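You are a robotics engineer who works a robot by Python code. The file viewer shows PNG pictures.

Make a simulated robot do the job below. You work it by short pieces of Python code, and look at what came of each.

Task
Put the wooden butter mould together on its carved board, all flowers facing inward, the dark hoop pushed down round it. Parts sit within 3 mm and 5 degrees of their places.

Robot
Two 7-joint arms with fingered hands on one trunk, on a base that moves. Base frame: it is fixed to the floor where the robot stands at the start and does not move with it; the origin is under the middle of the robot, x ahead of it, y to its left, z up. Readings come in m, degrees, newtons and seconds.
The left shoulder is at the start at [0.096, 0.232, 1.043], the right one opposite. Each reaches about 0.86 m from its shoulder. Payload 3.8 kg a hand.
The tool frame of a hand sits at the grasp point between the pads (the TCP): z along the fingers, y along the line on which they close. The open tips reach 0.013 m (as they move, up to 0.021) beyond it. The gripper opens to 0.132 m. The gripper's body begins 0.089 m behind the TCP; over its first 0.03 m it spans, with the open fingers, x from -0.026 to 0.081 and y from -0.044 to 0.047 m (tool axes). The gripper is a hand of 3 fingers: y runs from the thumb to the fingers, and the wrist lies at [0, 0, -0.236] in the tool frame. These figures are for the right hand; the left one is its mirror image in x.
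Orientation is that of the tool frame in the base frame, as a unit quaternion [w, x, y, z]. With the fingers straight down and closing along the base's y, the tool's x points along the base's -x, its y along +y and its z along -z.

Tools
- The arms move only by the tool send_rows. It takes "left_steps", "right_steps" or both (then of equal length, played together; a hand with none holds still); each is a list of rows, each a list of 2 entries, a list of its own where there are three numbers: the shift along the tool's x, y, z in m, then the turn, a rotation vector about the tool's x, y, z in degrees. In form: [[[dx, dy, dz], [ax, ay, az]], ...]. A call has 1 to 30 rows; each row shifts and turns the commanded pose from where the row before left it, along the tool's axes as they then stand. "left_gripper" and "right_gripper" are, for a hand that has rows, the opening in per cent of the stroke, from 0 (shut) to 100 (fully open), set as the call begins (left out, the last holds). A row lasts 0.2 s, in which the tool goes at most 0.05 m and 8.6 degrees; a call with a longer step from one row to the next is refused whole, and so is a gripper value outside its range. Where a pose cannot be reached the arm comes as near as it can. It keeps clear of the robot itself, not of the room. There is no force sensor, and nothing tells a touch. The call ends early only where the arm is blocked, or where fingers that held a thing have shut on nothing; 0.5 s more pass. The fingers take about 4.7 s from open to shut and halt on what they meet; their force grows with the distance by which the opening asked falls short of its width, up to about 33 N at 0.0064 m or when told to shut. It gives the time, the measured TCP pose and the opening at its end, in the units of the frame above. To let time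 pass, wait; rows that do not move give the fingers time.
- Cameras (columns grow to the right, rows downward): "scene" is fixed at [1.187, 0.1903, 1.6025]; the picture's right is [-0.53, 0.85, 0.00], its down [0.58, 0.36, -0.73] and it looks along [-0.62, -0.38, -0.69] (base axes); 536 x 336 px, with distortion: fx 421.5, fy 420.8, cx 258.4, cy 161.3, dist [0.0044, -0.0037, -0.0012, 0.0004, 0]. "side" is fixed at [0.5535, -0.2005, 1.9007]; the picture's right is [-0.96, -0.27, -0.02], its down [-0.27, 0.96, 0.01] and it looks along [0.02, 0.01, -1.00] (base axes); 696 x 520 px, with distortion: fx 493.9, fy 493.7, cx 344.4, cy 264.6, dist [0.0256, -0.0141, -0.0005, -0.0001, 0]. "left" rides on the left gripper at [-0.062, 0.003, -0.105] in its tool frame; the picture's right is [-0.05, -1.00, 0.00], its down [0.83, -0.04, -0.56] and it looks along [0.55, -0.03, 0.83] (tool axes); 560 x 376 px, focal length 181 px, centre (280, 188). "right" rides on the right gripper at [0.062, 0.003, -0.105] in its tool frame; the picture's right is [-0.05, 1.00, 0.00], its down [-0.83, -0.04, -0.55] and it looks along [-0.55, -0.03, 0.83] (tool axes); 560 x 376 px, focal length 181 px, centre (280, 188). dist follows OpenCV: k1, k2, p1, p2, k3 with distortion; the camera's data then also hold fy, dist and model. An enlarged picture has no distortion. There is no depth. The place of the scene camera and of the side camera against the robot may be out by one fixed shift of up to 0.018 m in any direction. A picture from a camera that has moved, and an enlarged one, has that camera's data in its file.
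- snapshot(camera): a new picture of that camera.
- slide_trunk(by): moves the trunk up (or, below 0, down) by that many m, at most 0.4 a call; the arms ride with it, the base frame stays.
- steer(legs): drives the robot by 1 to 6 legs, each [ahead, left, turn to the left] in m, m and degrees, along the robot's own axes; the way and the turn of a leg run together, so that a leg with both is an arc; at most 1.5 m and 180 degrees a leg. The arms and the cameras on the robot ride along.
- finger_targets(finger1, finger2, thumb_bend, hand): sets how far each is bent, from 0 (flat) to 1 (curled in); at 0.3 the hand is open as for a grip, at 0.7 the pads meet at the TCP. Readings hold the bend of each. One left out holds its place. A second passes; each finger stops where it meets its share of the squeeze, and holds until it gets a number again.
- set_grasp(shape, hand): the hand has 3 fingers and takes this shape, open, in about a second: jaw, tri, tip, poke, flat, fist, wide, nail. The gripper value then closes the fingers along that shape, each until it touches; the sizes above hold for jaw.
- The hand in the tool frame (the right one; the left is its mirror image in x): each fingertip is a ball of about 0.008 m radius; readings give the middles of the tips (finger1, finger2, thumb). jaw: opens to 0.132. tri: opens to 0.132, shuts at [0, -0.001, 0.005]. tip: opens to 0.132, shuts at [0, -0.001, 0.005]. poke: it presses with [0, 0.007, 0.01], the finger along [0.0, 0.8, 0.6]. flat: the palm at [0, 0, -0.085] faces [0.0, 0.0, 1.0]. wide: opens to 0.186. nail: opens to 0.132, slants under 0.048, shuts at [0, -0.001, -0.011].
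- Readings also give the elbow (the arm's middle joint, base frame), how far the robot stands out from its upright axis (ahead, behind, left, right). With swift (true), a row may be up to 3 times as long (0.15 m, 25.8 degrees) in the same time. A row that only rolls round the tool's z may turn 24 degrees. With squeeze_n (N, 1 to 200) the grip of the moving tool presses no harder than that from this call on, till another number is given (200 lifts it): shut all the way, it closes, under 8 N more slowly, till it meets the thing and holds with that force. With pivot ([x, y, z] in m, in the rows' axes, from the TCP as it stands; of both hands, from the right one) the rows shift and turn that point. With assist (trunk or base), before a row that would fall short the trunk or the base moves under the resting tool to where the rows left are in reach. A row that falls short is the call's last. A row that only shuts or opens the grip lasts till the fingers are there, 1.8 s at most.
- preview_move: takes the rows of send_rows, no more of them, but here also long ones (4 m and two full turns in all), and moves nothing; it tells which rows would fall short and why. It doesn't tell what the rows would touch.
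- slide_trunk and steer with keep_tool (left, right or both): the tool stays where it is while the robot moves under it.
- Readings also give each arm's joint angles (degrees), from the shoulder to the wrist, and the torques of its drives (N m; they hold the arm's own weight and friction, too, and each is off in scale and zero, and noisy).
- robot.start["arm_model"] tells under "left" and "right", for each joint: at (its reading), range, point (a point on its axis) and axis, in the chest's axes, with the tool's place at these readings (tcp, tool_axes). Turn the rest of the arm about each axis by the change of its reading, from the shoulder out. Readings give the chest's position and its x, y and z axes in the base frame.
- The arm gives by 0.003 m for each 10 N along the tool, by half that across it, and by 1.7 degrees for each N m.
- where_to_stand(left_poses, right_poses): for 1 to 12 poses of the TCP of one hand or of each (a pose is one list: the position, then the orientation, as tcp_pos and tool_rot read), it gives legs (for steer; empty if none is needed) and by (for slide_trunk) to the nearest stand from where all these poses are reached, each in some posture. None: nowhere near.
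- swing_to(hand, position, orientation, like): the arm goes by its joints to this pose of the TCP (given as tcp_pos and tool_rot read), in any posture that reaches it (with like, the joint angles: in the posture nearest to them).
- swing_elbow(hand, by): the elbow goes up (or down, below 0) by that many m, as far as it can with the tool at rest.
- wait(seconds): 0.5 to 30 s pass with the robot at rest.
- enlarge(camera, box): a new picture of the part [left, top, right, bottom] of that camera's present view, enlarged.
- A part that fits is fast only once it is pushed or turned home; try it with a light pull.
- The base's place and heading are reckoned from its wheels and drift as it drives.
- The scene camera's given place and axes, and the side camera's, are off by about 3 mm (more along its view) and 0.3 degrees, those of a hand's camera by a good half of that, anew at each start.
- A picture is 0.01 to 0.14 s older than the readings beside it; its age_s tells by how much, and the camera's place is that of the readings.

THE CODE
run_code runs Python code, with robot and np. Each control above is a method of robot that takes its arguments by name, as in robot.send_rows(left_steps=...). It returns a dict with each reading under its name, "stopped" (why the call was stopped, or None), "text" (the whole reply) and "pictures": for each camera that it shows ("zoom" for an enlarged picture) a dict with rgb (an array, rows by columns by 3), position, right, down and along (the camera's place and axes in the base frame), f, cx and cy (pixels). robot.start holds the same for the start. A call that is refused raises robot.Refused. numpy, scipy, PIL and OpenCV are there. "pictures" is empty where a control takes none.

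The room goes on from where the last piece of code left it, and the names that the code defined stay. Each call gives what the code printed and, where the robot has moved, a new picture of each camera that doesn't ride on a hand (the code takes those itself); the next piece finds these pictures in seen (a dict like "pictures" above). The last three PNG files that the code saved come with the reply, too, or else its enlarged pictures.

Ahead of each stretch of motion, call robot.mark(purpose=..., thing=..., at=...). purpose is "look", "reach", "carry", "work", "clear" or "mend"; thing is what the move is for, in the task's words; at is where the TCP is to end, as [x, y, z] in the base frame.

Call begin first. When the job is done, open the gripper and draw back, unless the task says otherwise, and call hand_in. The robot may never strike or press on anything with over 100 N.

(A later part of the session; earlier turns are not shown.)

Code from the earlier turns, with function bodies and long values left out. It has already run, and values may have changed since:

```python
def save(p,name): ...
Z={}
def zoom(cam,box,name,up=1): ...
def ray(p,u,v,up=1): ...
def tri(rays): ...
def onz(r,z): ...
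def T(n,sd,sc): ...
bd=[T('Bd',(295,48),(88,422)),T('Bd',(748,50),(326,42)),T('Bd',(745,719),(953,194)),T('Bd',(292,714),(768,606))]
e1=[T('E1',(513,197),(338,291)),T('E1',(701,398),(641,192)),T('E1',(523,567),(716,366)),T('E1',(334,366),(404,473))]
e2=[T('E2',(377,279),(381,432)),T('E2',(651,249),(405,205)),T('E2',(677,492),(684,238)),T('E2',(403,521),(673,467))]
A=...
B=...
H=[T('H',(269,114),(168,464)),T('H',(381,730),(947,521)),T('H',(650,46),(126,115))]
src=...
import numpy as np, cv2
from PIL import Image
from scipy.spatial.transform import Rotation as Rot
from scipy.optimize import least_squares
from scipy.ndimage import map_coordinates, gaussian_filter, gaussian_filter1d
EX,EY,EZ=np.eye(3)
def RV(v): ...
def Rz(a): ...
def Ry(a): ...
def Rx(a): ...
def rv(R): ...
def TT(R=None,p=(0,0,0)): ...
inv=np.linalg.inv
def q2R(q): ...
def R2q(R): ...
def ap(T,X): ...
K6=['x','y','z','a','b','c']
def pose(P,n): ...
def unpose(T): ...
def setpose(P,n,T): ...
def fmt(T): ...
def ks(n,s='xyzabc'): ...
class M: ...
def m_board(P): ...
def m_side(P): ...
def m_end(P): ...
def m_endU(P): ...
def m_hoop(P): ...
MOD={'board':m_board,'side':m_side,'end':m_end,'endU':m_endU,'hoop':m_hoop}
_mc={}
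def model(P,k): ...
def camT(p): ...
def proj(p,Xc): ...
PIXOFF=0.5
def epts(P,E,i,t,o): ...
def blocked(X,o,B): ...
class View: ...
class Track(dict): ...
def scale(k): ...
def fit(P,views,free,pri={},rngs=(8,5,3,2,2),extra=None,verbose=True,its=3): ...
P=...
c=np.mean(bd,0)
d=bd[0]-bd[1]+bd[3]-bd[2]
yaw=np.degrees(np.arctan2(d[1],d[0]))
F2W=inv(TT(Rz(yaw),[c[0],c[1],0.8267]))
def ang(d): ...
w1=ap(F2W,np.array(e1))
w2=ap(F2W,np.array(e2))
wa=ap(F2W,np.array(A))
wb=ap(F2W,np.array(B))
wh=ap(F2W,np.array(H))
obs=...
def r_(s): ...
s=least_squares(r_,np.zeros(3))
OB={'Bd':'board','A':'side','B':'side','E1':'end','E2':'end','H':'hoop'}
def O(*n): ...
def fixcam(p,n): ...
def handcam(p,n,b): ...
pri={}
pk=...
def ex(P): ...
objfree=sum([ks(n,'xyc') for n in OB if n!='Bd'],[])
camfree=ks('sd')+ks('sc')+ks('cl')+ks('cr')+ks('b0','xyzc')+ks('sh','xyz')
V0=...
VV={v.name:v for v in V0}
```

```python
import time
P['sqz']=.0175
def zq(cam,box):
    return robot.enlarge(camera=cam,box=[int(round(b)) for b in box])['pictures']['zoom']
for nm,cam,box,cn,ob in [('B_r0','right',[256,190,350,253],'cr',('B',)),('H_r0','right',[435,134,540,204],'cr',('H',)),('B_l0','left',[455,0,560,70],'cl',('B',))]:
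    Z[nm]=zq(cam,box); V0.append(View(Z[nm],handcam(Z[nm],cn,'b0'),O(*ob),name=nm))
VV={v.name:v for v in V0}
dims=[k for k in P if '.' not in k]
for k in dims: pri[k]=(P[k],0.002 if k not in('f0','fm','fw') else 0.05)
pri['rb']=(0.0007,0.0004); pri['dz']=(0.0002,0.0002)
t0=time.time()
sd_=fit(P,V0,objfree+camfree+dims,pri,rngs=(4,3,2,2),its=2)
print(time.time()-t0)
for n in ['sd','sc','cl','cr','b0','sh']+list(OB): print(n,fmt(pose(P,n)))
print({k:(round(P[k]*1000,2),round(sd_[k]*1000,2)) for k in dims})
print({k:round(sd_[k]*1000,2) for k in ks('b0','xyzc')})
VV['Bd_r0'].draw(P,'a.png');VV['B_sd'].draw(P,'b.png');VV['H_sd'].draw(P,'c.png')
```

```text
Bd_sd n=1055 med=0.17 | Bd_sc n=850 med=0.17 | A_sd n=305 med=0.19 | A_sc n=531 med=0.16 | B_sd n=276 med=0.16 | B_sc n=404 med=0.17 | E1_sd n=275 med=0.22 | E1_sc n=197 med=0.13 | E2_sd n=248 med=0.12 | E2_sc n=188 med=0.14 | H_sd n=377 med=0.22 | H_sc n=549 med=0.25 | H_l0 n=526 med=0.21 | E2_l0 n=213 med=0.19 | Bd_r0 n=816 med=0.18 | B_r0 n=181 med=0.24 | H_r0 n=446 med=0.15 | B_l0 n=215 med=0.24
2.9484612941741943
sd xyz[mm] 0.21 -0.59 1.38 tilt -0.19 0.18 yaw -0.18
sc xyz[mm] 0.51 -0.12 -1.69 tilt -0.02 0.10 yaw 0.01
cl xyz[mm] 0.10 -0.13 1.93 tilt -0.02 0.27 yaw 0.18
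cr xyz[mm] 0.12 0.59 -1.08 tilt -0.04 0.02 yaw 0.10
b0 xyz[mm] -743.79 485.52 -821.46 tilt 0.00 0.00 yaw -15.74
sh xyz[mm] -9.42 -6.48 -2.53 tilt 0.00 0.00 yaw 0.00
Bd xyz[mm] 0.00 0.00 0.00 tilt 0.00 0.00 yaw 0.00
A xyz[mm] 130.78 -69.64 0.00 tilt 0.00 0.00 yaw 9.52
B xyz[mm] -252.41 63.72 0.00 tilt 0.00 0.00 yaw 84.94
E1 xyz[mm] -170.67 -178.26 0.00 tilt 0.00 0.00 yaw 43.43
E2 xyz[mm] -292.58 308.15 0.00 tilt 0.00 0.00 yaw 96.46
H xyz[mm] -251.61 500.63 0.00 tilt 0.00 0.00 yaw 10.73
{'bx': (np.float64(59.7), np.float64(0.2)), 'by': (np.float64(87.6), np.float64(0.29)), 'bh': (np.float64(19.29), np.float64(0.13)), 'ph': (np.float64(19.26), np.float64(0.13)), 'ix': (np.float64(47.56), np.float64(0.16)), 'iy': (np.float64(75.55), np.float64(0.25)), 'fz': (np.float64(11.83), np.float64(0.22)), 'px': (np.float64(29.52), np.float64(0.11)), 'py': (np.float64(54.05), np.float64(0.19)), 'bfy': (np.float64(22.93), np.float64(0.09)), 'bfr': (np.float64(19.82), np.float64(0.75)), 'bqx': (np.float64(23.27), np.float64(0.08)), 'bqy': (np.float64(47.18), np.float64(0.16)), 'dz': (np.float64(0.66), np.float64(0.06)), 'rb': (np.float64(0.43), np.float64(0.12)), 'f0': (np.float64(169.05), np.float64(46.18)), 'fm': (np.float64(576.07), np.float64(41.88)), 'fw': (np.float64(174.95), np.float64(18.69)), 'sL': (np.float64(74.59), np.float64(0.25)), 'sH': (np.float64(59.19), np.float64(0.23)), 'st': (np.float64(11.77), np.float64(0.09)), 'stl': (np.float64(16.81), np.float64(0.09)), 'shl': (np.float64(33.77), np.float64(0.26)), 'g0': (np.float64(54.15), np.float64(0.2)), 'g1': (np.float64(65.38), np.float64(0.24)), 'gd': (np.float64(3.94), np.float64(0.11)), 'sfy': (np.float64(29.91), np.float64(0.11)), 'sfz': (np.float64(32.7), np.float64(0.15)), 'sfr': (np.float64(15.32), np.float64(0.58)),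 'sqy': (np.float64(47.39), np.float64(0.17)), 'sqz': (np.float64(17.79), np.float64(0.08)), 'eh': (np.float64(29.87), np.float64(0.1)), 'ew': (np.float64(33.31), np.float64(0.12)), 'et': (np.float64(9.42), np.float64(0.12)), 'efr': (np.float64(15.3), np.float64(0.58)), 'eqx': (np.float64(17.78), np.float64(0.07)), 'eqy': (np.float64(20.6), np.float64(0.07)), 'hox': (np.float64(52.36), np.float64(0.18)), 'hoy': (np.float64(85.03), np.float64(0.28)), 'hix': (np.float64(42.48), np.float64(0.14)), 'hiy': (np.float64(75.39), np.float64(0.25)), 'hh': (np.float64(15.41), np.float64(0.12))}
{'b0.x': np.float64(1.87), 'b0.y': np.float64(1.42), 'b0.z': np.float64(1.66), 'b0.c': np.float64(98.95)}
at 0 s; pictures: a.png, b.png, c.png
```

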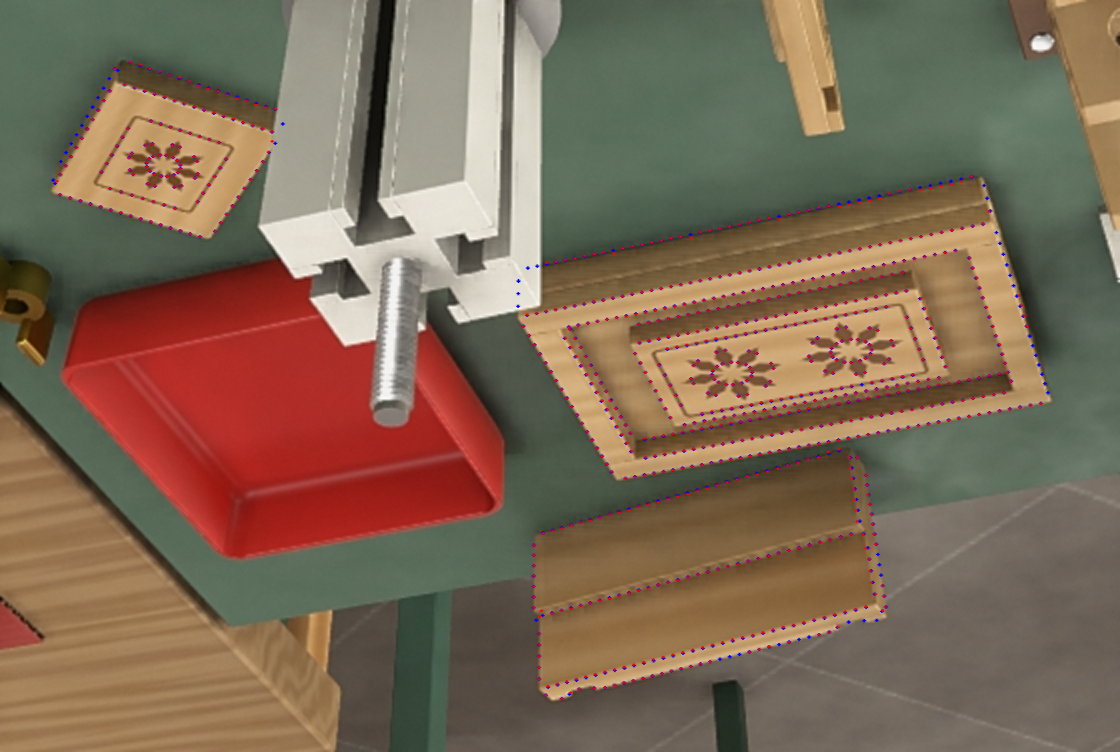

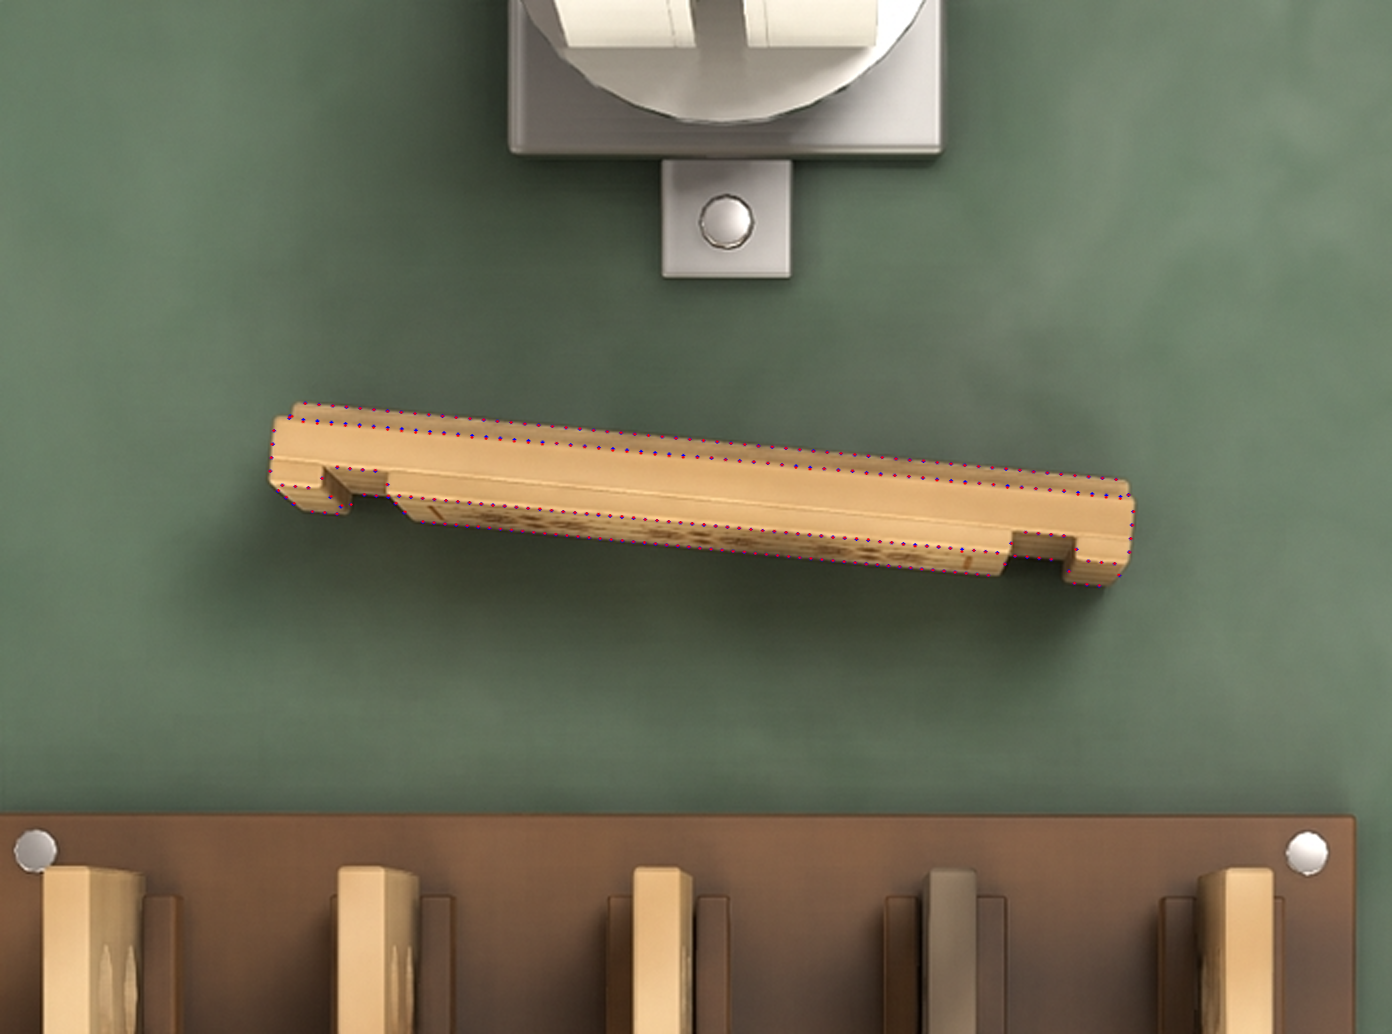

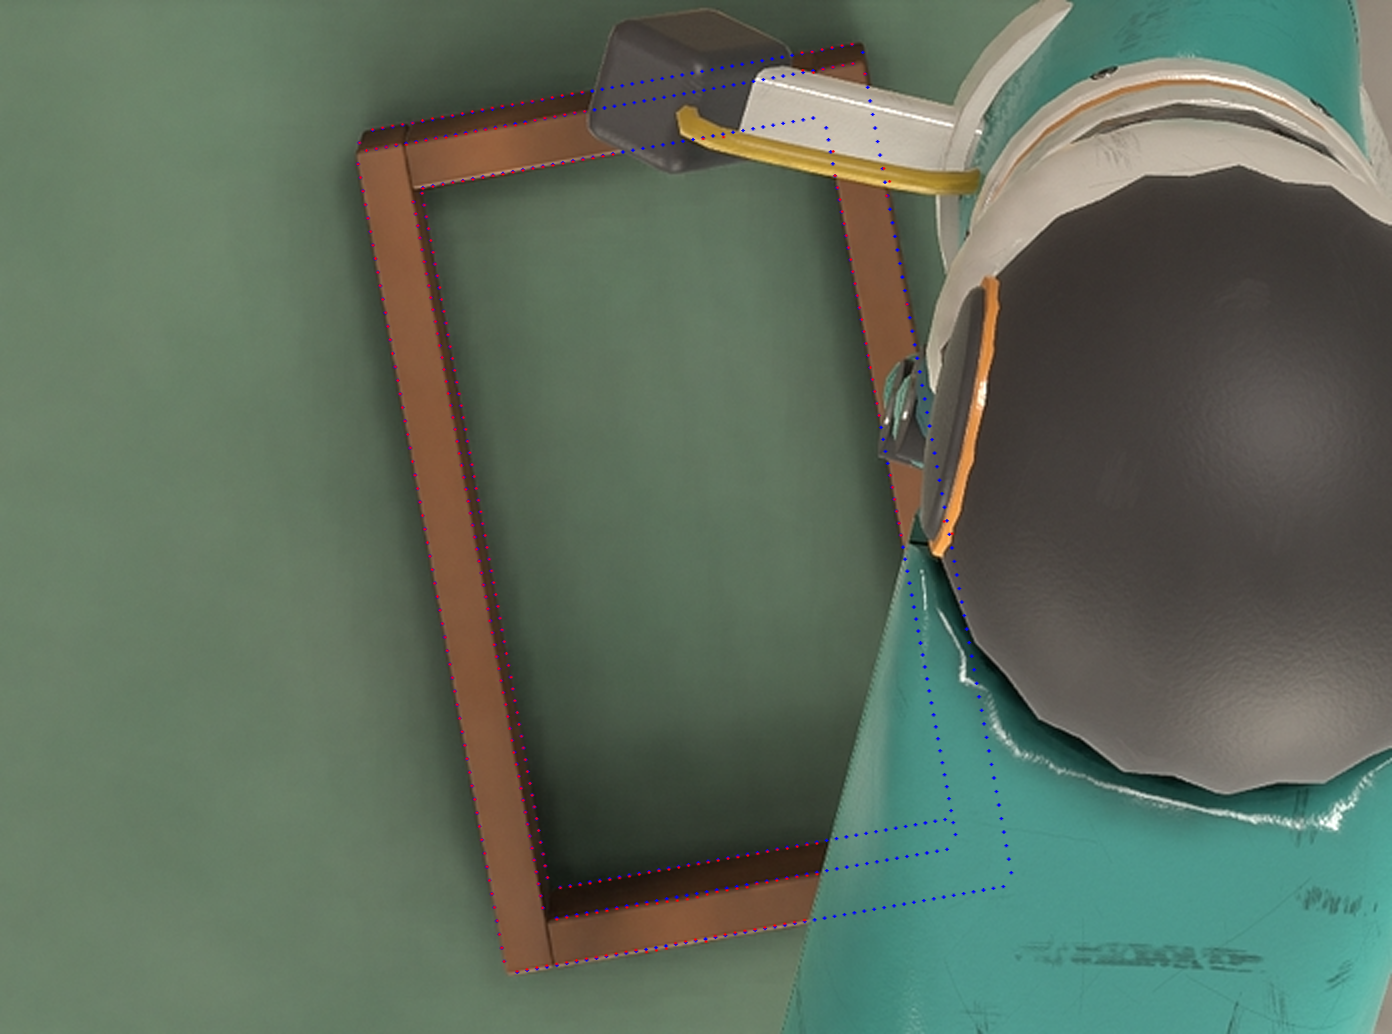

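```python
def exs(P): return np.array([(P['g0']+P['g1'])/2-.06,P['sfy']-.03,P['bfy']-.023,(P['sL']+P['iy'])/2-.0753])/0.00004
sd_=fit(P,V0,objfree+camfree+dims,pri,rngs=(2,2),its=2,extra=exs,verbose=False)
for n in ['sd','sc','cl','cr','b0','sh']+list(OB): print(n,fmt(pose(P,n)))
print({k:round(float(P[k]*1000),2) for k in dims})
def wray(p,cn,uv,up=1,b='b0'):
    C=(fixcam(p,cn) if cn in('sd','sc') else handcam(p,cn,b))(P)
    u,v=(np.array(uv)+.5)/up; x=np.array([(u-p['cx'])/p['f'],(v-p['cy'])/p.get('fy',p['f'])])
    if 'dist' in p: x=cv2.undistortPoints(x.reshape(1,1,2),np.eye(3),np.array(p['dist'])).ravel()
    d=C[:3,:3]@np.array([*x,1]); return C[:3,3],d/np.linalg.norm(d)
S=robot.start['pictures']
def T2(n,sd,sc,pc=None,up=1):
    x,e=tri([wray(S['side'],'sd',sd),wray(pc or S['scene'],'sc',sc,up)]); print(n,x,round(e[0],4))
T2('sheet top R',(110,251),(79,208),Z['Sh_sc'],2); T2('sheet top L',(112,504),(479,315))
print('sheet foot',onz(wray(S['side'],'sd',(239,253)),0.005),onz(wray(S['side'],'sd',(239,446)),0.005))
T2('hub pin',(342,150),(180,122)); T2('paddle near',(386,254),(260,138)); T2('paddle far',(288,254),(236,195)); T2('paddle far2',(288,286),(266,199));T2('tray',(269,135),(128,204))
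for n,uv in dict(tabFR=(402,52),tabFL=(402,380),tabBR=(151,52),tabBL=(151,483),tab2=(402,10)).items(): print(n,onz(wray(S['side'],'sd',uv),0))
print('cams',fixcam(S['side'],'sd')(P)[:3,3],fixcam(S['scene'],'sc')(P)[:3,3])
print('toe',onz(wray(S['side'],'sd',(438,385)),-0.80))
for uv in [(370,88),(238,136),(228,140)]: print('trestle foot',onz(wray(Z['right0'],'cr',uv),-0.821))
def down(yaw):  # tool z down, tool y at this heading (deg) in the table frame
    y=Rz(yaw)@EX; z=-EZ; return np.array([np.cross(y,z),y,z]).T
BF='b0'
def toB(T): return inv(pose(P,BF))@T
def pl_(T):
    T=toB(T); return [float(x) for x in T[:3,3]]+R2q(T)
gA=TT(down(9.5),[.125,-.0707,.052]); pA=TT(down(0),[-.036,0,.064]); pB=TT(down(0),[.036,0,.064])
for nm,ps in dict(A=[gA],pB=[pB],pA=[pA]).items():
    print(nm,robot.where_to_stand(right_poses=[pl_(t) for t in ps])['text'])
```

```text
sd xyz[mm] 0.98 -0.80 0.41 tilt -0.19 0.19 yaw -0.18
sc xyz[mm] 0.50 0.67 -2.65 tilt -0.02 0.10 yaw 0.01
cl xyz[mm] -0.35 -0.39 1.65 tilt -0.01 0.26 yaw 0.18
cr xyz[mm] -0.35 0.43 -1.58 tilt -0.04 0.02 yaw 0.10
b0 xyz[mm] -745.13 486.18 -820.60 tilt 0.00 0.00 yaw -15.73
sh xyz[mm] -8.05 -6.08 -1.04 tilt 0.00 0.00 yaw 0.00
Bd xyz[mm] 0.00 0.00 0.00 tilt 0.00 0.00 yaw 0.00
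A xyz[mm] 131.17 -69.86 0.00 tilt 0.00 0.00 yaw 9.51
B xyz[mm] -253.17 63.91 0.00 tilt 0.00 0.00 yaw 84.94
E1 xyz[mm] -171.19 -178.82 0.00 tilt 0.00 0.00 yaw 43.43
E2 xyz[mm] -293.47 309.10 0.00 tilt 0.00 0.00 yaw 96.46
H xyz[mm] -252.37 502.16 0.00 tilt 0.00 0.00 yaw 10.73
{'bx': 59.88, 'by': 87.87, 'bh': 19.34, 'ph': 19.31, 'ix': 47.71, 'iy': 75.78, 'fz': 11.86, 'px': 29.61, 'py': 54.21, 'bfy': 23.0, 'bfr': 19.86, 'bqx': 23.34, 'bqy': 47.33, 'dz': 0.67, 'rb': 0.41, 'f0': 169.42, 'fm': 576.94, 'fw': 175.38, 'sL': 74.82, 'sH': 59.35, 'st': 11.8, 'stl': 16.86, 'shl': 33.92, 'g0': 54.34, 'g1': 65.64, 'gd': 3.95, 'sfy': 30.0, 'sfz': 32.8, 'sfr': 15.35, 'sqy': 47.54, 'sqz': 17.84, 'eh': 29.96, 'ew': 33.41, 'et': 9.43, 'efr': 15.34, 'eqx': 17.83, 'eqy': 20.67, 'hox': 52.51, 'hoy': 85.29, 'hix': 42.62, 'hiy': 75.62, 'hh': 15.44}
sheet top R [0.1208 0.1264 0.2649] 0.0001
sheet top L [0.1161 0.5469 0.2632] 0.0012
sheet foot [-0.033   0.1251  0.005 ] [-0.0357  0.5459  0.005 ]
hub pin [-0.2616 -0.0573  0.1621] 0.0077
paddle near [-0.3469  0.125   0.0845] 0.0012
paddle far [-0.1489  0.126   0.0798] 0.0015
paddle far2 [-0.1507  0.1926  0.0856] 0.0007
tray [-0.0995 -0.1284  0.0216] 0.0014
tabFR [-0.3842 -0.3118  0.    ]
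tabFL [-0.39    0.3999  0.    ]
tabBR [ 0.1605 -0.3102  0.    ]
tabBL [0.1577 0.6303 0.    ]
tab2 [-0.3833 -0.4014  0.    ]
cams [-0.2771  0.1386  1.0786] [0.4418 0.345  0.7822]
toe [-0.6101  0.6111 -0.8   ]
trestle foot [-0.3386  0.5826 -0.821 ]
trestle foot [-0.3305 -0.2762 -0.821 ]
trestle foot [-0.3275 -0.3529 -0.821 ]
A legs: [[0.3, -0.15, 0.0], [0.0, 0.0, 30.0]]
by: 0.1
pB legs: [[0.225, -0.15, 0.0], [0.0, 0.0, 30.0]]
by: 0.0
pA legs: [[0.225, -0.15, 0.0], [0.0, 0.0, 15.0]]
by: 0.0
at 0 s; pictures: scene, side
```

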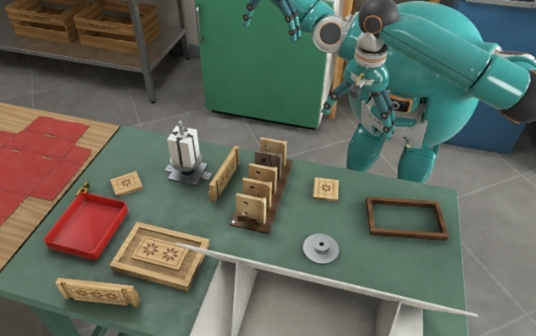

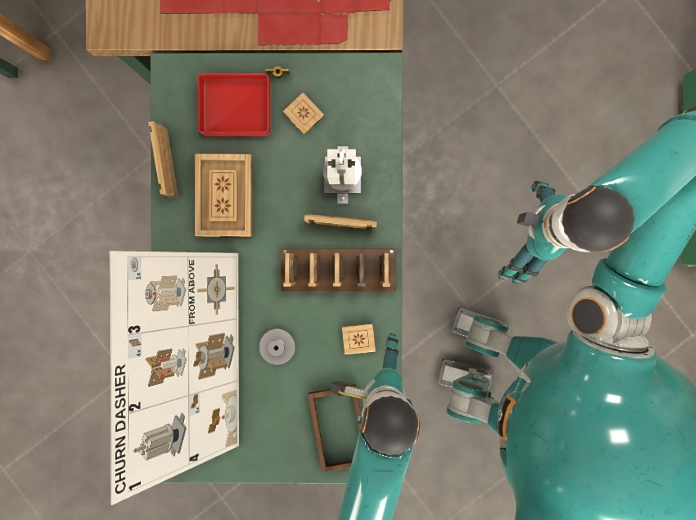

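```python
zoom('scene',[270,30,510,190],'R_sc',2)
zoom('left',[130,130,410,318],'R_l0',2)
zoom('side',[400,290,640,470],'R_sd',1.5)
```

```text
R_sc (332, 536, 3) 872.9 -4.2 271.8
R_l0 (376, 560, 3) 362.0 300.0 116.0
R_sd (517, 696, 3) 1423.4 -154.9 -73.0
at 0 s; pictures: R_sc.png, R_l0.png, R_sd.png
```

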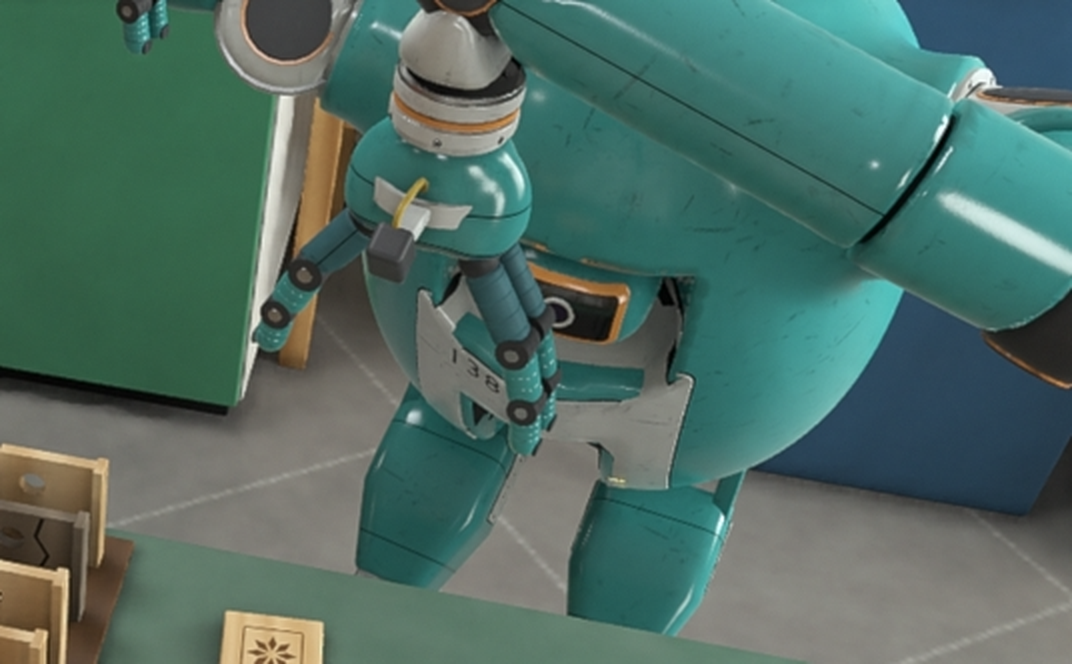

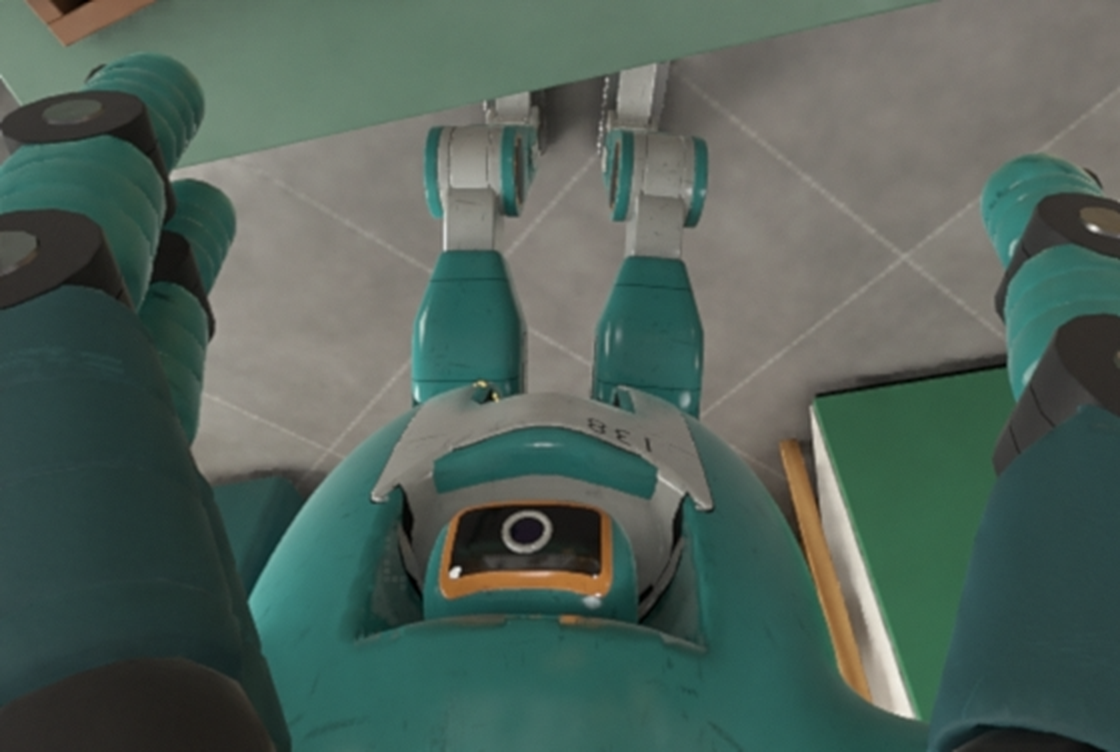

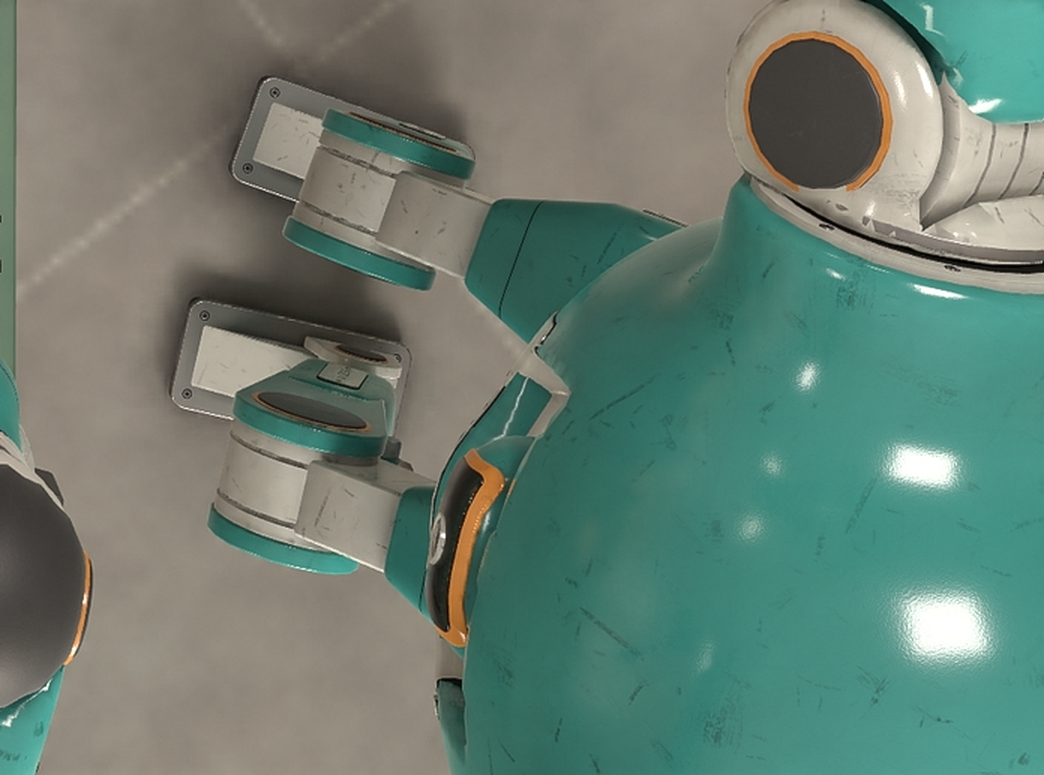

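```python
Bi=inv(pose(P,'b0'))
def T3(n,**k):
    rs=[]
    if 'sc' in k: rs.append(wray(Z['R_sc'],'sc',k['sc'],2))
    if 'l' in k: rs.append(wray(Z['R_l0'],'cl',k['l'],2))
    if 'sd' in k: rs.append(wray(Z['R_sd'],'sd',k['sd'],1.5))
    x,e=tri(rs); print(n,ap(Bi,x),np.round(e,4))
T3('lens',sc=(559,313),l=(526,531),sd=(438,538))
T3('plate L top',sc=(692,377),l=(372,499))
T3('plate R top',sc=(421,290),l=(710,510),sd=(522,372))
T3('plate L bot',sc=(668,488),l=(418,405))
T3('gold',sc=(617,482),l=(481,385))
T3('notch top L',sc=(601,443),l=(497,397))
T3('win top L',sc=(696,276),l=(355,643))
T3('knee L',l=(470,140),sd=(255,470))
# silhouette rays
sil=[wray(Z['R_sc'],'sc',uv,2) for uv in [(365,270),(380,335),(408,380),(720,478),(790,445),(850,390),(890,320),(905,25)]]
sil+=[wray(Z['R_l0'],'cl',uv,2) for uv in [(260,580),(300,510),(360,445),(400,415),(720,430),(770,490),(805,570)]]
sil+=[wray(Z['R_sd'],'sd',uv,1.5) for uv in [(680,230),(620,262),(570,303),(452,760),(466,690),(480,560)]]
sil=[(ap(Bi,o),Bi[:3,:3]@d) for o,d in sil]
Rc=np.array(robot.start['chest axes']).T
def re(x):
    c=np.array([x[0],0,x[1]]); out=[]
    for o,d in sil:
        oo=Rc.T@(o-c)/x[2:5]; dd=Rc.T@d/x[2:5]; out.append((np.linalg.norm(np.cross(oo,dd))/np.linalg.norm(dd)-1)*.2)
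    return out+[.02*(x[2]-x[3]),.02*(x[4]-x[3])]
s=least_squares(re,[0,.95,.2,.2,.2]); print(s.x,np.round(s.fun,3))
```

```text
lens [0.1755 0.0061 0.9134] [0.0016 0.0009 0.001 ]
plate L top [0.1355 0.0969 0.8699] [0.0003 0.0003]
plate R top [ 0.157  -0.0865  0.8881] [0.0056 0.0063 0.0118]
plate L bot [0.0676 0.1032 0.7278] [0.0062 0.0062]
gold [0.0435 0.0621 0.6895] [0.0003 0.0003]
notch top L [0.0812 0.0438 0.744 ] [0.0053 0.0053]
win top L [0.153  0.0802 0.9575] [0.0006 0.0006]
knee L [0.1099 0.1146 0.3635] [0.0006 0.0006]
[-0.0757  0.8469  0.2076  0.2093  0.2689] [ 0.     0.003  0.001 -0.002 -0.002 -0.005 -0.01   0.001  0.001  0.002  0.    -0.     0.006  0.005 -0.     0.003  0.003  0.001  0.009 -0.006 -0.016 -0.
  0.001]
at 0 s; pictures: none, as the robot has not moved
```

```python
zoom('scene',[315,90,405,146],'F_sc',2)
zoom('scene',[228,0,318,50],'F2_sc',2)
zoom('right',[440,215,534,278],'F_r',2)
```

```text
F_sc (332, 536, 3) 2494.7 -332.9 422.1
F2_sc (332, 536, 3) 2513.0 181.0 978.4
F_r (376, 560, 3) 1078.2 -953.2 -160.5
at 0 s; pictures: F_sc.png, F2_sc.png, F_r.png
```

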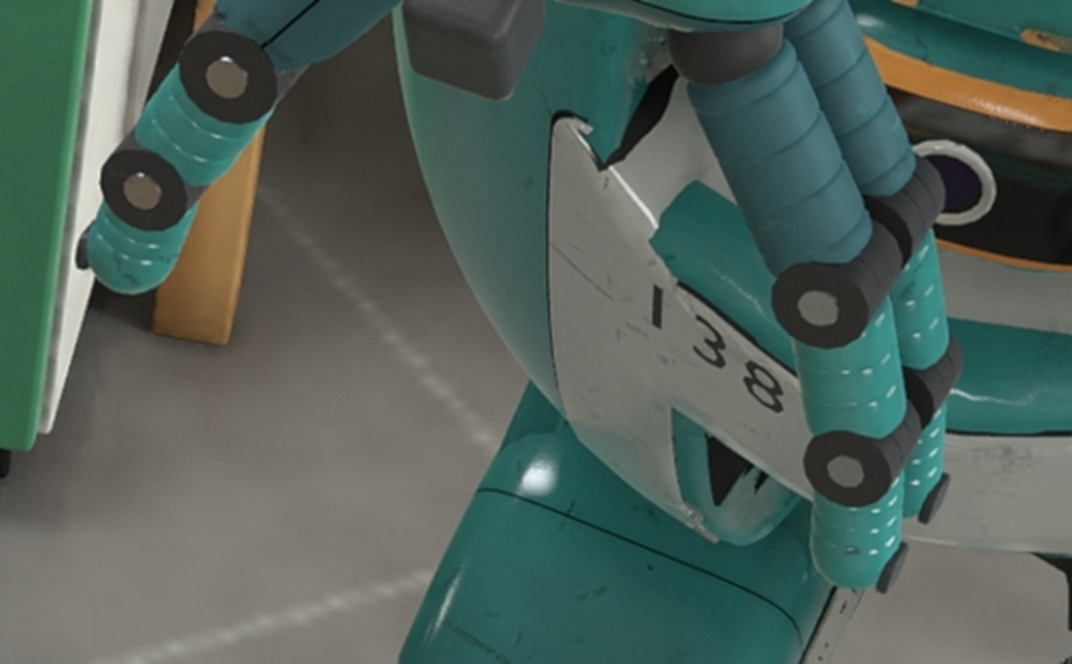

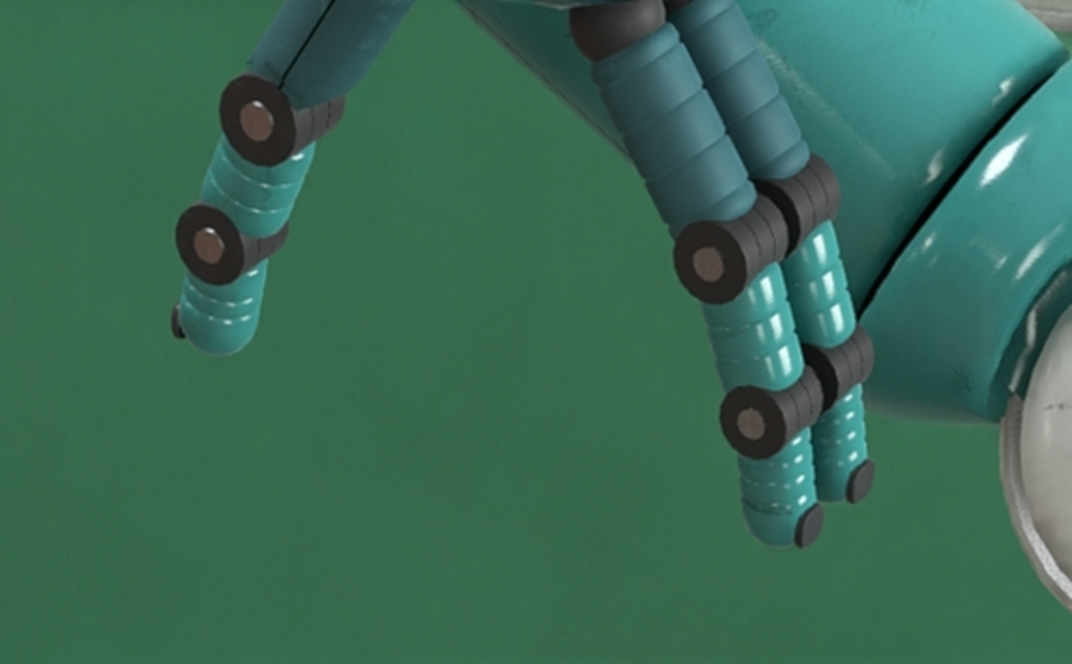

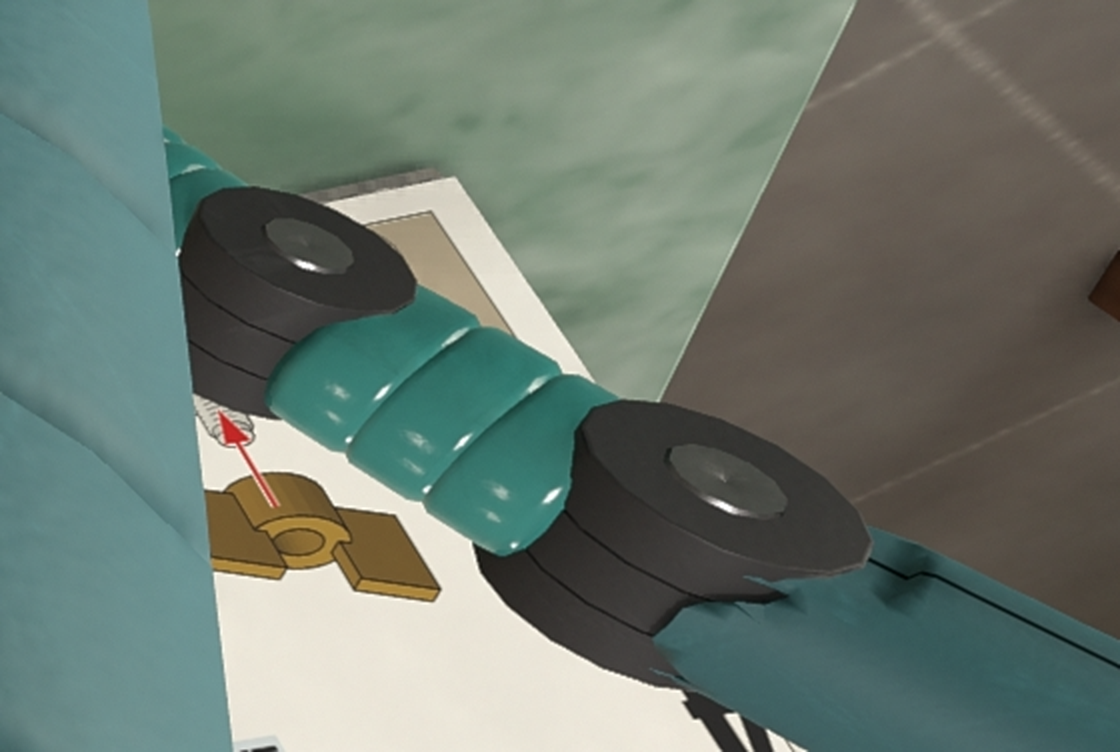

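```python
AM=robot.start['arm_model']
def fk(h,q,pts=False):
    m=AM[h]; T=np.eye(4); ps=[];axs=[]
    for i in range(7):
        p=np.array(m['point'][i]); a=np.array(m['axis'][i]); a=a/np.linalg.norm(a)
        ps.append(ap(T,p)); axs.append(T[:3,:3]@a)
        R=cv2.Rodrigues(a*np.radians(q[i]-m['at'][i]))[0]; T=T@TT(R,p-R@p)
    Tt=T@TT(np.array(m['tool_axes']).T,m['tcp'])
    return (Tt,np.array(ps),np.array(axs)) if pts else Tt
CH0=TT(np.array(robot.start['chest axes']).T,robot.start['chest position'])
for h in('left','right'): print(CH0@fk(h,robot.start[h+'_joint angles']))
def ik(h,T,q0,n=60):
    q=np.array(q0,float); lo,hi=np.array(AM[h]['range']).T
    for _ in range(n):
        Tt,ps,axs=fk(h,q,True); e=np.r_[T[:3,3]-Tt[:3,3],0.3*cv2.Rodrigues(T[:3,:3]@Tt[:3,:3].T)[0].ravel()]
        if np.linalg.norm(e)<2e-4: break
        J=np.vstack([np.cross(axs,Tt[:3,3]-ps).T,0.3*axs.T]); dq=np.degrees(J.T@np.linalg.solve(J@J.T+1e-4*np.eye(6),e))
        q=np.clip(q+dq*min(1,20/np.abs(dq).max()),lo,hi)
    return q,np.linalg.norm(e),np.minimum(q-lo,hi-q).min(),ps
rng_=np.random.default_rng(0)
def best(h,Tw,CH,n=14):
    lo,hi=np.array(AM[h]['range']).T; out=[]
    for i in range(n):
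        q,e,m,ps=ik(h,inv(CH)@Tw,lo+(hi-lo)*rng_.uniform(.15,.85,7))
        el=ap(CH,ps[3])
        if e<5e-4 and el[2]>0.15: out.append((m,q,el))
    if not out: return 'none'
    m,q,el=max(out,key=lambda x:x[0]); return 'margin %.0f q %s elbow %s'%(m,np.round(q),np.round(el,2))
def stand(x,y,h): return TT(Rz(h),[x,y,P['b0.z']])@CH0
CH=stand(-.555,.045,6)
for h,n,T in [('right','gA',TT(down(9.5),[.125,-.0707,.08])),('right','gA2',TT(down(189.5),[.125,-.0707,.08])),('right','pA',TT(down(0),[-.036,0,.08])),('right','pA2',TT(down(180),[-.036,0,.08])),
 ('right','gB',TT(down(85),[-.253,.058,.06])),('right','gB2',TT(down(-95),[-.253,.058,.06])),('right','gE1',TT(down(133),[-.171,-.179,.02])),('right','gE1b',TT(down(-47),[-.171,-.179,.02])),
 ('right','pE',TT(down(90),[0,-.06,.14])),('right','pEb',TT(down(-90),[0,-.06,.14])),('left','pE',TT(down(90),[0,.06,.14])),('left','pEb',TT(down(-90),[0,.06,.14])),
 ('left','gH',TT(down(10.7),[-.252,.502,.02])),('left','gHb',TT(down(190.7),[-.252,.502,.02])),('left','pH',TT(down(0),[0,0,.1])),('left','pHb',TT(down(180),[0,0,.1])),
 ('left','gE2',TT(down(6.5),[-.293,.309,.02])),('left','gE2b',TT(down(186.5),[-.293,.309,.02])),('left','gE1',TT(down(133),[-.171,-.179,.02]))]:
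    print(h,n,best(h,T,CH))
CHs=pose(P,'b0')@CH0
for a in (6.5,186.5): print('start E2',a,best('left',TT(down(a),[-.293,.309,.02]),CHs))
```

```text
[[-1.      0.0003 -0.0005  0.4394]
 [ 0.0003  1.     -0.0004 -0.0178]
 [ 0.0005 -0.0004 -1.      1.0251]
 [ 0.      0.      0.      1.    ]]
[[-1.      0.0002  0.002   0.2937]
 [ 0.0002  1.     -0.0009 -0.3275]
 [-0.002  -0.0009 -1.      1.0991]
 [ 0.      0.      0.      1.    ]]
right gA margin 18 q [137.  -2. 107.  55. -97. -97. -28.] elbow [-0.16 -0.01  0.28]
right gA2 margin 17 q [123.  49. -74.  55. -85.  98.  30.] elbow [-0.12 -0.24  0.27]
right pA margin 5 q [ 110.   51.  -51.   99.  -88.  110. -102.] elbow [-0.12 -0.27  0.21]
right pA2 margin 15 q [118.  56. -65.  99. -81. 100.  77.] elbow [-0.13 -0.28  0.26]
right gB margin 4 q [ 166.   46. -109.  132.  122.  -55.   21.] elbow [-0.21 -0.19  0.46]
right gB2 margin 12 q [116.  39. -57. 132. -78. 103.  40.] elbow [-0.11 -0.19  0.22]
right gE1 margin 5 q [ 68.  84. -20. 139. -81. 103. 124.] elbow [-0.26 -0.45  0.19]
right gE1b margin 9 q [ 10. 135.  19. 135. 117. -58. 109.] elbow [-0.32 -0.39  0.4 ]
right pE margin 1 q [139. -22.  88.  91.  85. 114.  54.] elbow [-0.24  0.08  0.25]
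right pEb margin 6 q [120.  61. -59.  91. -80. 109. -24.] elbow [-0.14 -0.3   0.28]
left pE margin 24 q [146.  32. -94.  65. -60.  90. -35.] elbow [-0.19  0.29  0.36]
left pEb margin 23 q [147.  32. -96.  65. -59.  89. 145.] elbow [-0.19  0.29  0.37]
left gH margin 15 q [  76.  128.  -55.  129.  -69.   69. -149.] elbow [-0.52  0.57  0.36]
left gHb margin 20 q [-23.  95.  59. 124. -81.  90.  38.] elbow [-0.53  0.61  0.25]
left pH margin 16 q [132.  20. -71.  57.  97. -99.  61.] elbow [-0.17  0.24  0.28]
left pHb margin 17 q [ 133.   20.  -73.   57.   99.  -98. -119.] elbow [-0.17  0.24  0.29]
left gE2 none
left gE2b none
left gE1 margin 2 q [ 115.  -14.  -45.   62.   59. -113. -143.] elbow [-0.23  0.1   0.16]
start E2 6.5 margin 20 q [ 150.   32. -113.   90.  -55.   63.  -85.] elbow [-0.32  0.58  0.38]
start E2 186.5 margin 34 q [136.  35. -93.  91. 108. -77. -77.] elbow [-0.29  0.6   0.31]
at 0 s; pictures: none, as the robot has not moved
```

```python
from scipy.spatial.transform import Slerp
LAST=dict(robot.start); LOG=[]
def upd(r):
    global LAST
    LAST=dict(LAST); LAST.update({k:v for k,v in r.items() if k not in('pictures',)}); LOG.append(LAST); return r
def tcpB(h,r=None):
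    r=r or LAST; return TT(q2R(r[h+'_tool_rot']),r[h+'_tcp_pos'])
def tcpW(h): return pose(P,BF)@tcpB(h)
def path(Ts,vl=0.04,va=7.5,blend=0.04,n=None,ease=True,nmin=2):
    # waypoints -> smooth list of poses, corners rounded
    pos=np.array([T[:3,3] for T in Ts]); Rs=Rot.from_matrix([T[:3,:3] for T in Ts])
    d=[max(np.linalg.norm(pos[i+1]-pos[i])/vl,np.degrees((Rs[i].inv()*Rs[i+1]).magnitude())/va,1e-4) for i in range(len(Ts)-1)]
    s=np.r_[0,np.cumsum(d)]; N=401; ss=np.linspace(0,s[-1],N); ss[-1]=s[-1]
    p=np.stack([np.interp(ss,s,pos[:,k]) for k in range(3)],1); q=Slerp(s,Rs)(ss).as_quat()
    for i in range(1,N):
        if q[i]@q[i-1]<0: q[i]*=-1
    X=np.hstack([p,q])
    if len(Ts)>2 and blend>0:
        sg=blend/vl/s[-1]*N/2.5; Xe=np.vstack([2*X[0]-X[:0:-1],X,2*X[-1]-X[-2::-1]]); X=gaussian_filter1d(Xe,sg,axis=0)[N-1:2*N-1]
    if n is None: n=max(nmin,int(np.ceil(s[-1]+(1.5 if ease else 0))))
    w=np.ones(n)
    if ease and n>=5: w[0]=.55;w[1]=.95;w[-1]=.3;w[-2]=.75
    elif ease and n>=2: w[-1]=.5
    u=np.r_[0,np.cumsum(w)]/w.sum()*(N-1); Y=np.stack([np.interp(u,np.arange(N),X[:,k]) for k in range(7)],1)
    return [TT(Rot.from_quat(y[3:]).as_matrix(),y[:3]) for y in Y]
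def rows(Ts):
    out=[]
    for a,b in zip(Ts[:-1],Ts[1:]):
        D=inv(a)@b; out.append([[float(x) for x in D[:3,3]],[float(x) for x in rv(D)]])
    return out
def show(hs=('left','right')):
    print('t',LAST['time'],'stopped',LAST['stopped'],'chest',LAST['chest position'],'base',LAST['robot x, y, heading'])
    for h in hs:
        T=tcpW(h); print(h,fmt(T@TT(down(90).T)),'w',LAST[h+'_width'],'bend',LAST[h+'_bend'],'\n  tips',LAST[h+'_fingertips'],'\n  q',LAST[h+'_joint angles'],'tau',LAST[h+'_joint torques'],'elbowW',ap(pose(P,BF),LAST[h+'_elbow']))
def go(left=None,right=None,quiet=False,**k):
    a={}
    if left is not None: a['left_steps']=rows(left)
    if right is not None: a['right_steps']=rows(right)
    r=upd(robot.send_rows(**a,**k))
    if not quiet or r['stopped']: show([h for h in('left','right') if h+'_steps' in a])
    return r
def pv(left=None,right=None):
    a={}
    if left is not None: a['left_steps']=rows(left)
    if right is not None: a['right_steps']=rows(right)
    r=robot.preview_move(**a); print('preview:',[len(v) for v in a.values()],r['text']); return r
ST=TT(Rz(6),[-.575,.045,P['b0.z']])
def virt(T): return pose(P,'b0')@inv(ST)@T
G=TT(Rx(-45)@down(0),[-.14,.06,.17])
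Tk=TT(Rx(45)@down(-90),ap(G,[-.03,0,.015]))
CH=ST@CH0
print(best('left',G,CH)); print(best('right',Tk,CH))
r=pv(path([tcpW('left'),virt(G)],n=24),path([tcpW('right'),virt(Tk@TT(None,[0,0,-.08])),virt(Tk)],n=24)); print(r.keys())
```

```text
margin 30 q [103.  56. -39. 114. 108. -74.  76.] elbow [-0.24  0.47  0.2 ]
margin 21 q [ 91.  70. -24. 123. -69.  76.  -7.] elbow [-0.21 -0.39  0.19]
preview: [24, 24] every row is in reach
left fingertips at the last pose, as now bent (base frame): [[0.506, -0.049, 0.995], [0.508, -0.032, 0.979], [0.359, -0.025, 0.988]]
right fingertips at the last pose, as now bent (base frame): [[0.437, -0.111, 0.946], [0.413, -0.109, 0.946], [0.437, -0.006, 1.052]]
dict_keys(['stopped', 'text', 'every row is in reach', 'left fingertips at the last pose, as now bent (base frame)', 'right fingertips at the last pose, as now bent (base frame)', 'pictures'])
at 0 s; pictures: scene, side
```

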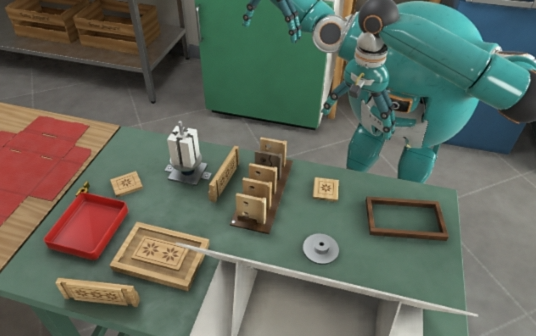

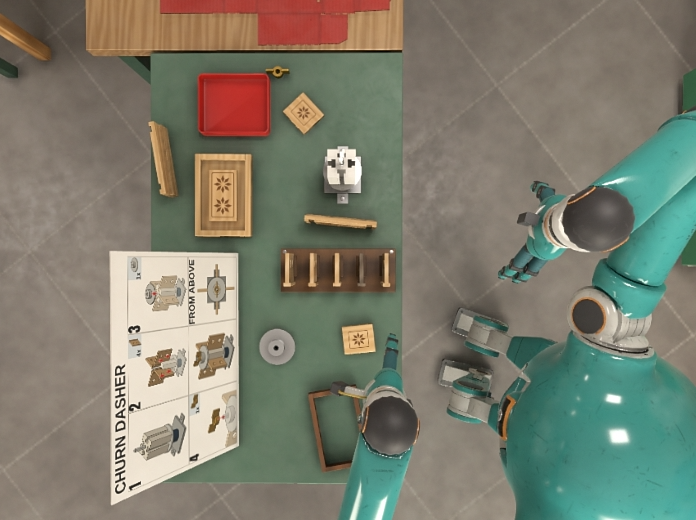

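```python
def mark(purpose,thing,T): robot.mark(purpose=purpose,thing=thing,at=[round(float(x),4) for x in toB(T)[:3,3]])
def up(T,dz): return TT(None,[0,0,dz])@T
gE2=TT(down(P['E2.c']-90),[P['E2.x'],P['E2.y'],0.020])
pa=path([tcpW('left'),up(gE2,.06),up(gE2,.022)])
r=pv(left=pa)
if 'every row is in reach' in r['text']:
    mark('reach','end plate of the butter mould',gE2)
    go(left=pa,left_gripper=62)
    print('goal',fmt(up(gE2,.022)@TT(down(90).T)))
zoom('left',[140,80,420,268],'E2_l1',2)
zoom('scene',[281,150,371,206],'E2_sc1',2)
zoom('right',[370,130,470,197],'E2_r1',2)
```

```text
preview: [12] every row is in reach
left fingertips at the last pose, as now bent (base frame): [[0.555, -0.03, 0.857], [0.546, -0.008, 0.857], [0.413, -0.076, 0.858]]
t 2.9 stopped None chest [0.0504, 0.0001, 1.0299] base [0.0019, 0.0001, 0.2]
left xyz[mm] -292.55 309.23 43.40 tilt 0.17 0.15 yaw -83.30 w 0.0806 bend [0.45, 0.45, 0.46] 
  tips [[-0.0128, 0.049, 0.0053], [0.0121, 0.0491, 0.0051], [0.0, -0.0501, 0.0044]] 
  q [124.4, 34.4, -73.2, 89.7, -83.0, 93.6, -74.5] tau [15.12, 4.0, 6.51, -1.15, 0.1, -0.1, 0.15] elbowW [-0.2788  0.6089  0.2587]
goal xyz[mm] -293.47 309.10 42.00 tilt 0.00 0.00 yaw -83.54
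E2_l1 (376, 560, 3) 362.0 280.0 216.0
E2_sc1 (332, 536, 3) 2494.7 -131.9 66.7
E2_r1 (376, 560, 3) 1013.5 -504.0 325.2
at 3 s; pictures: scene, side, E2_l1.png, E2_sc1.png, E2_r1.png
```

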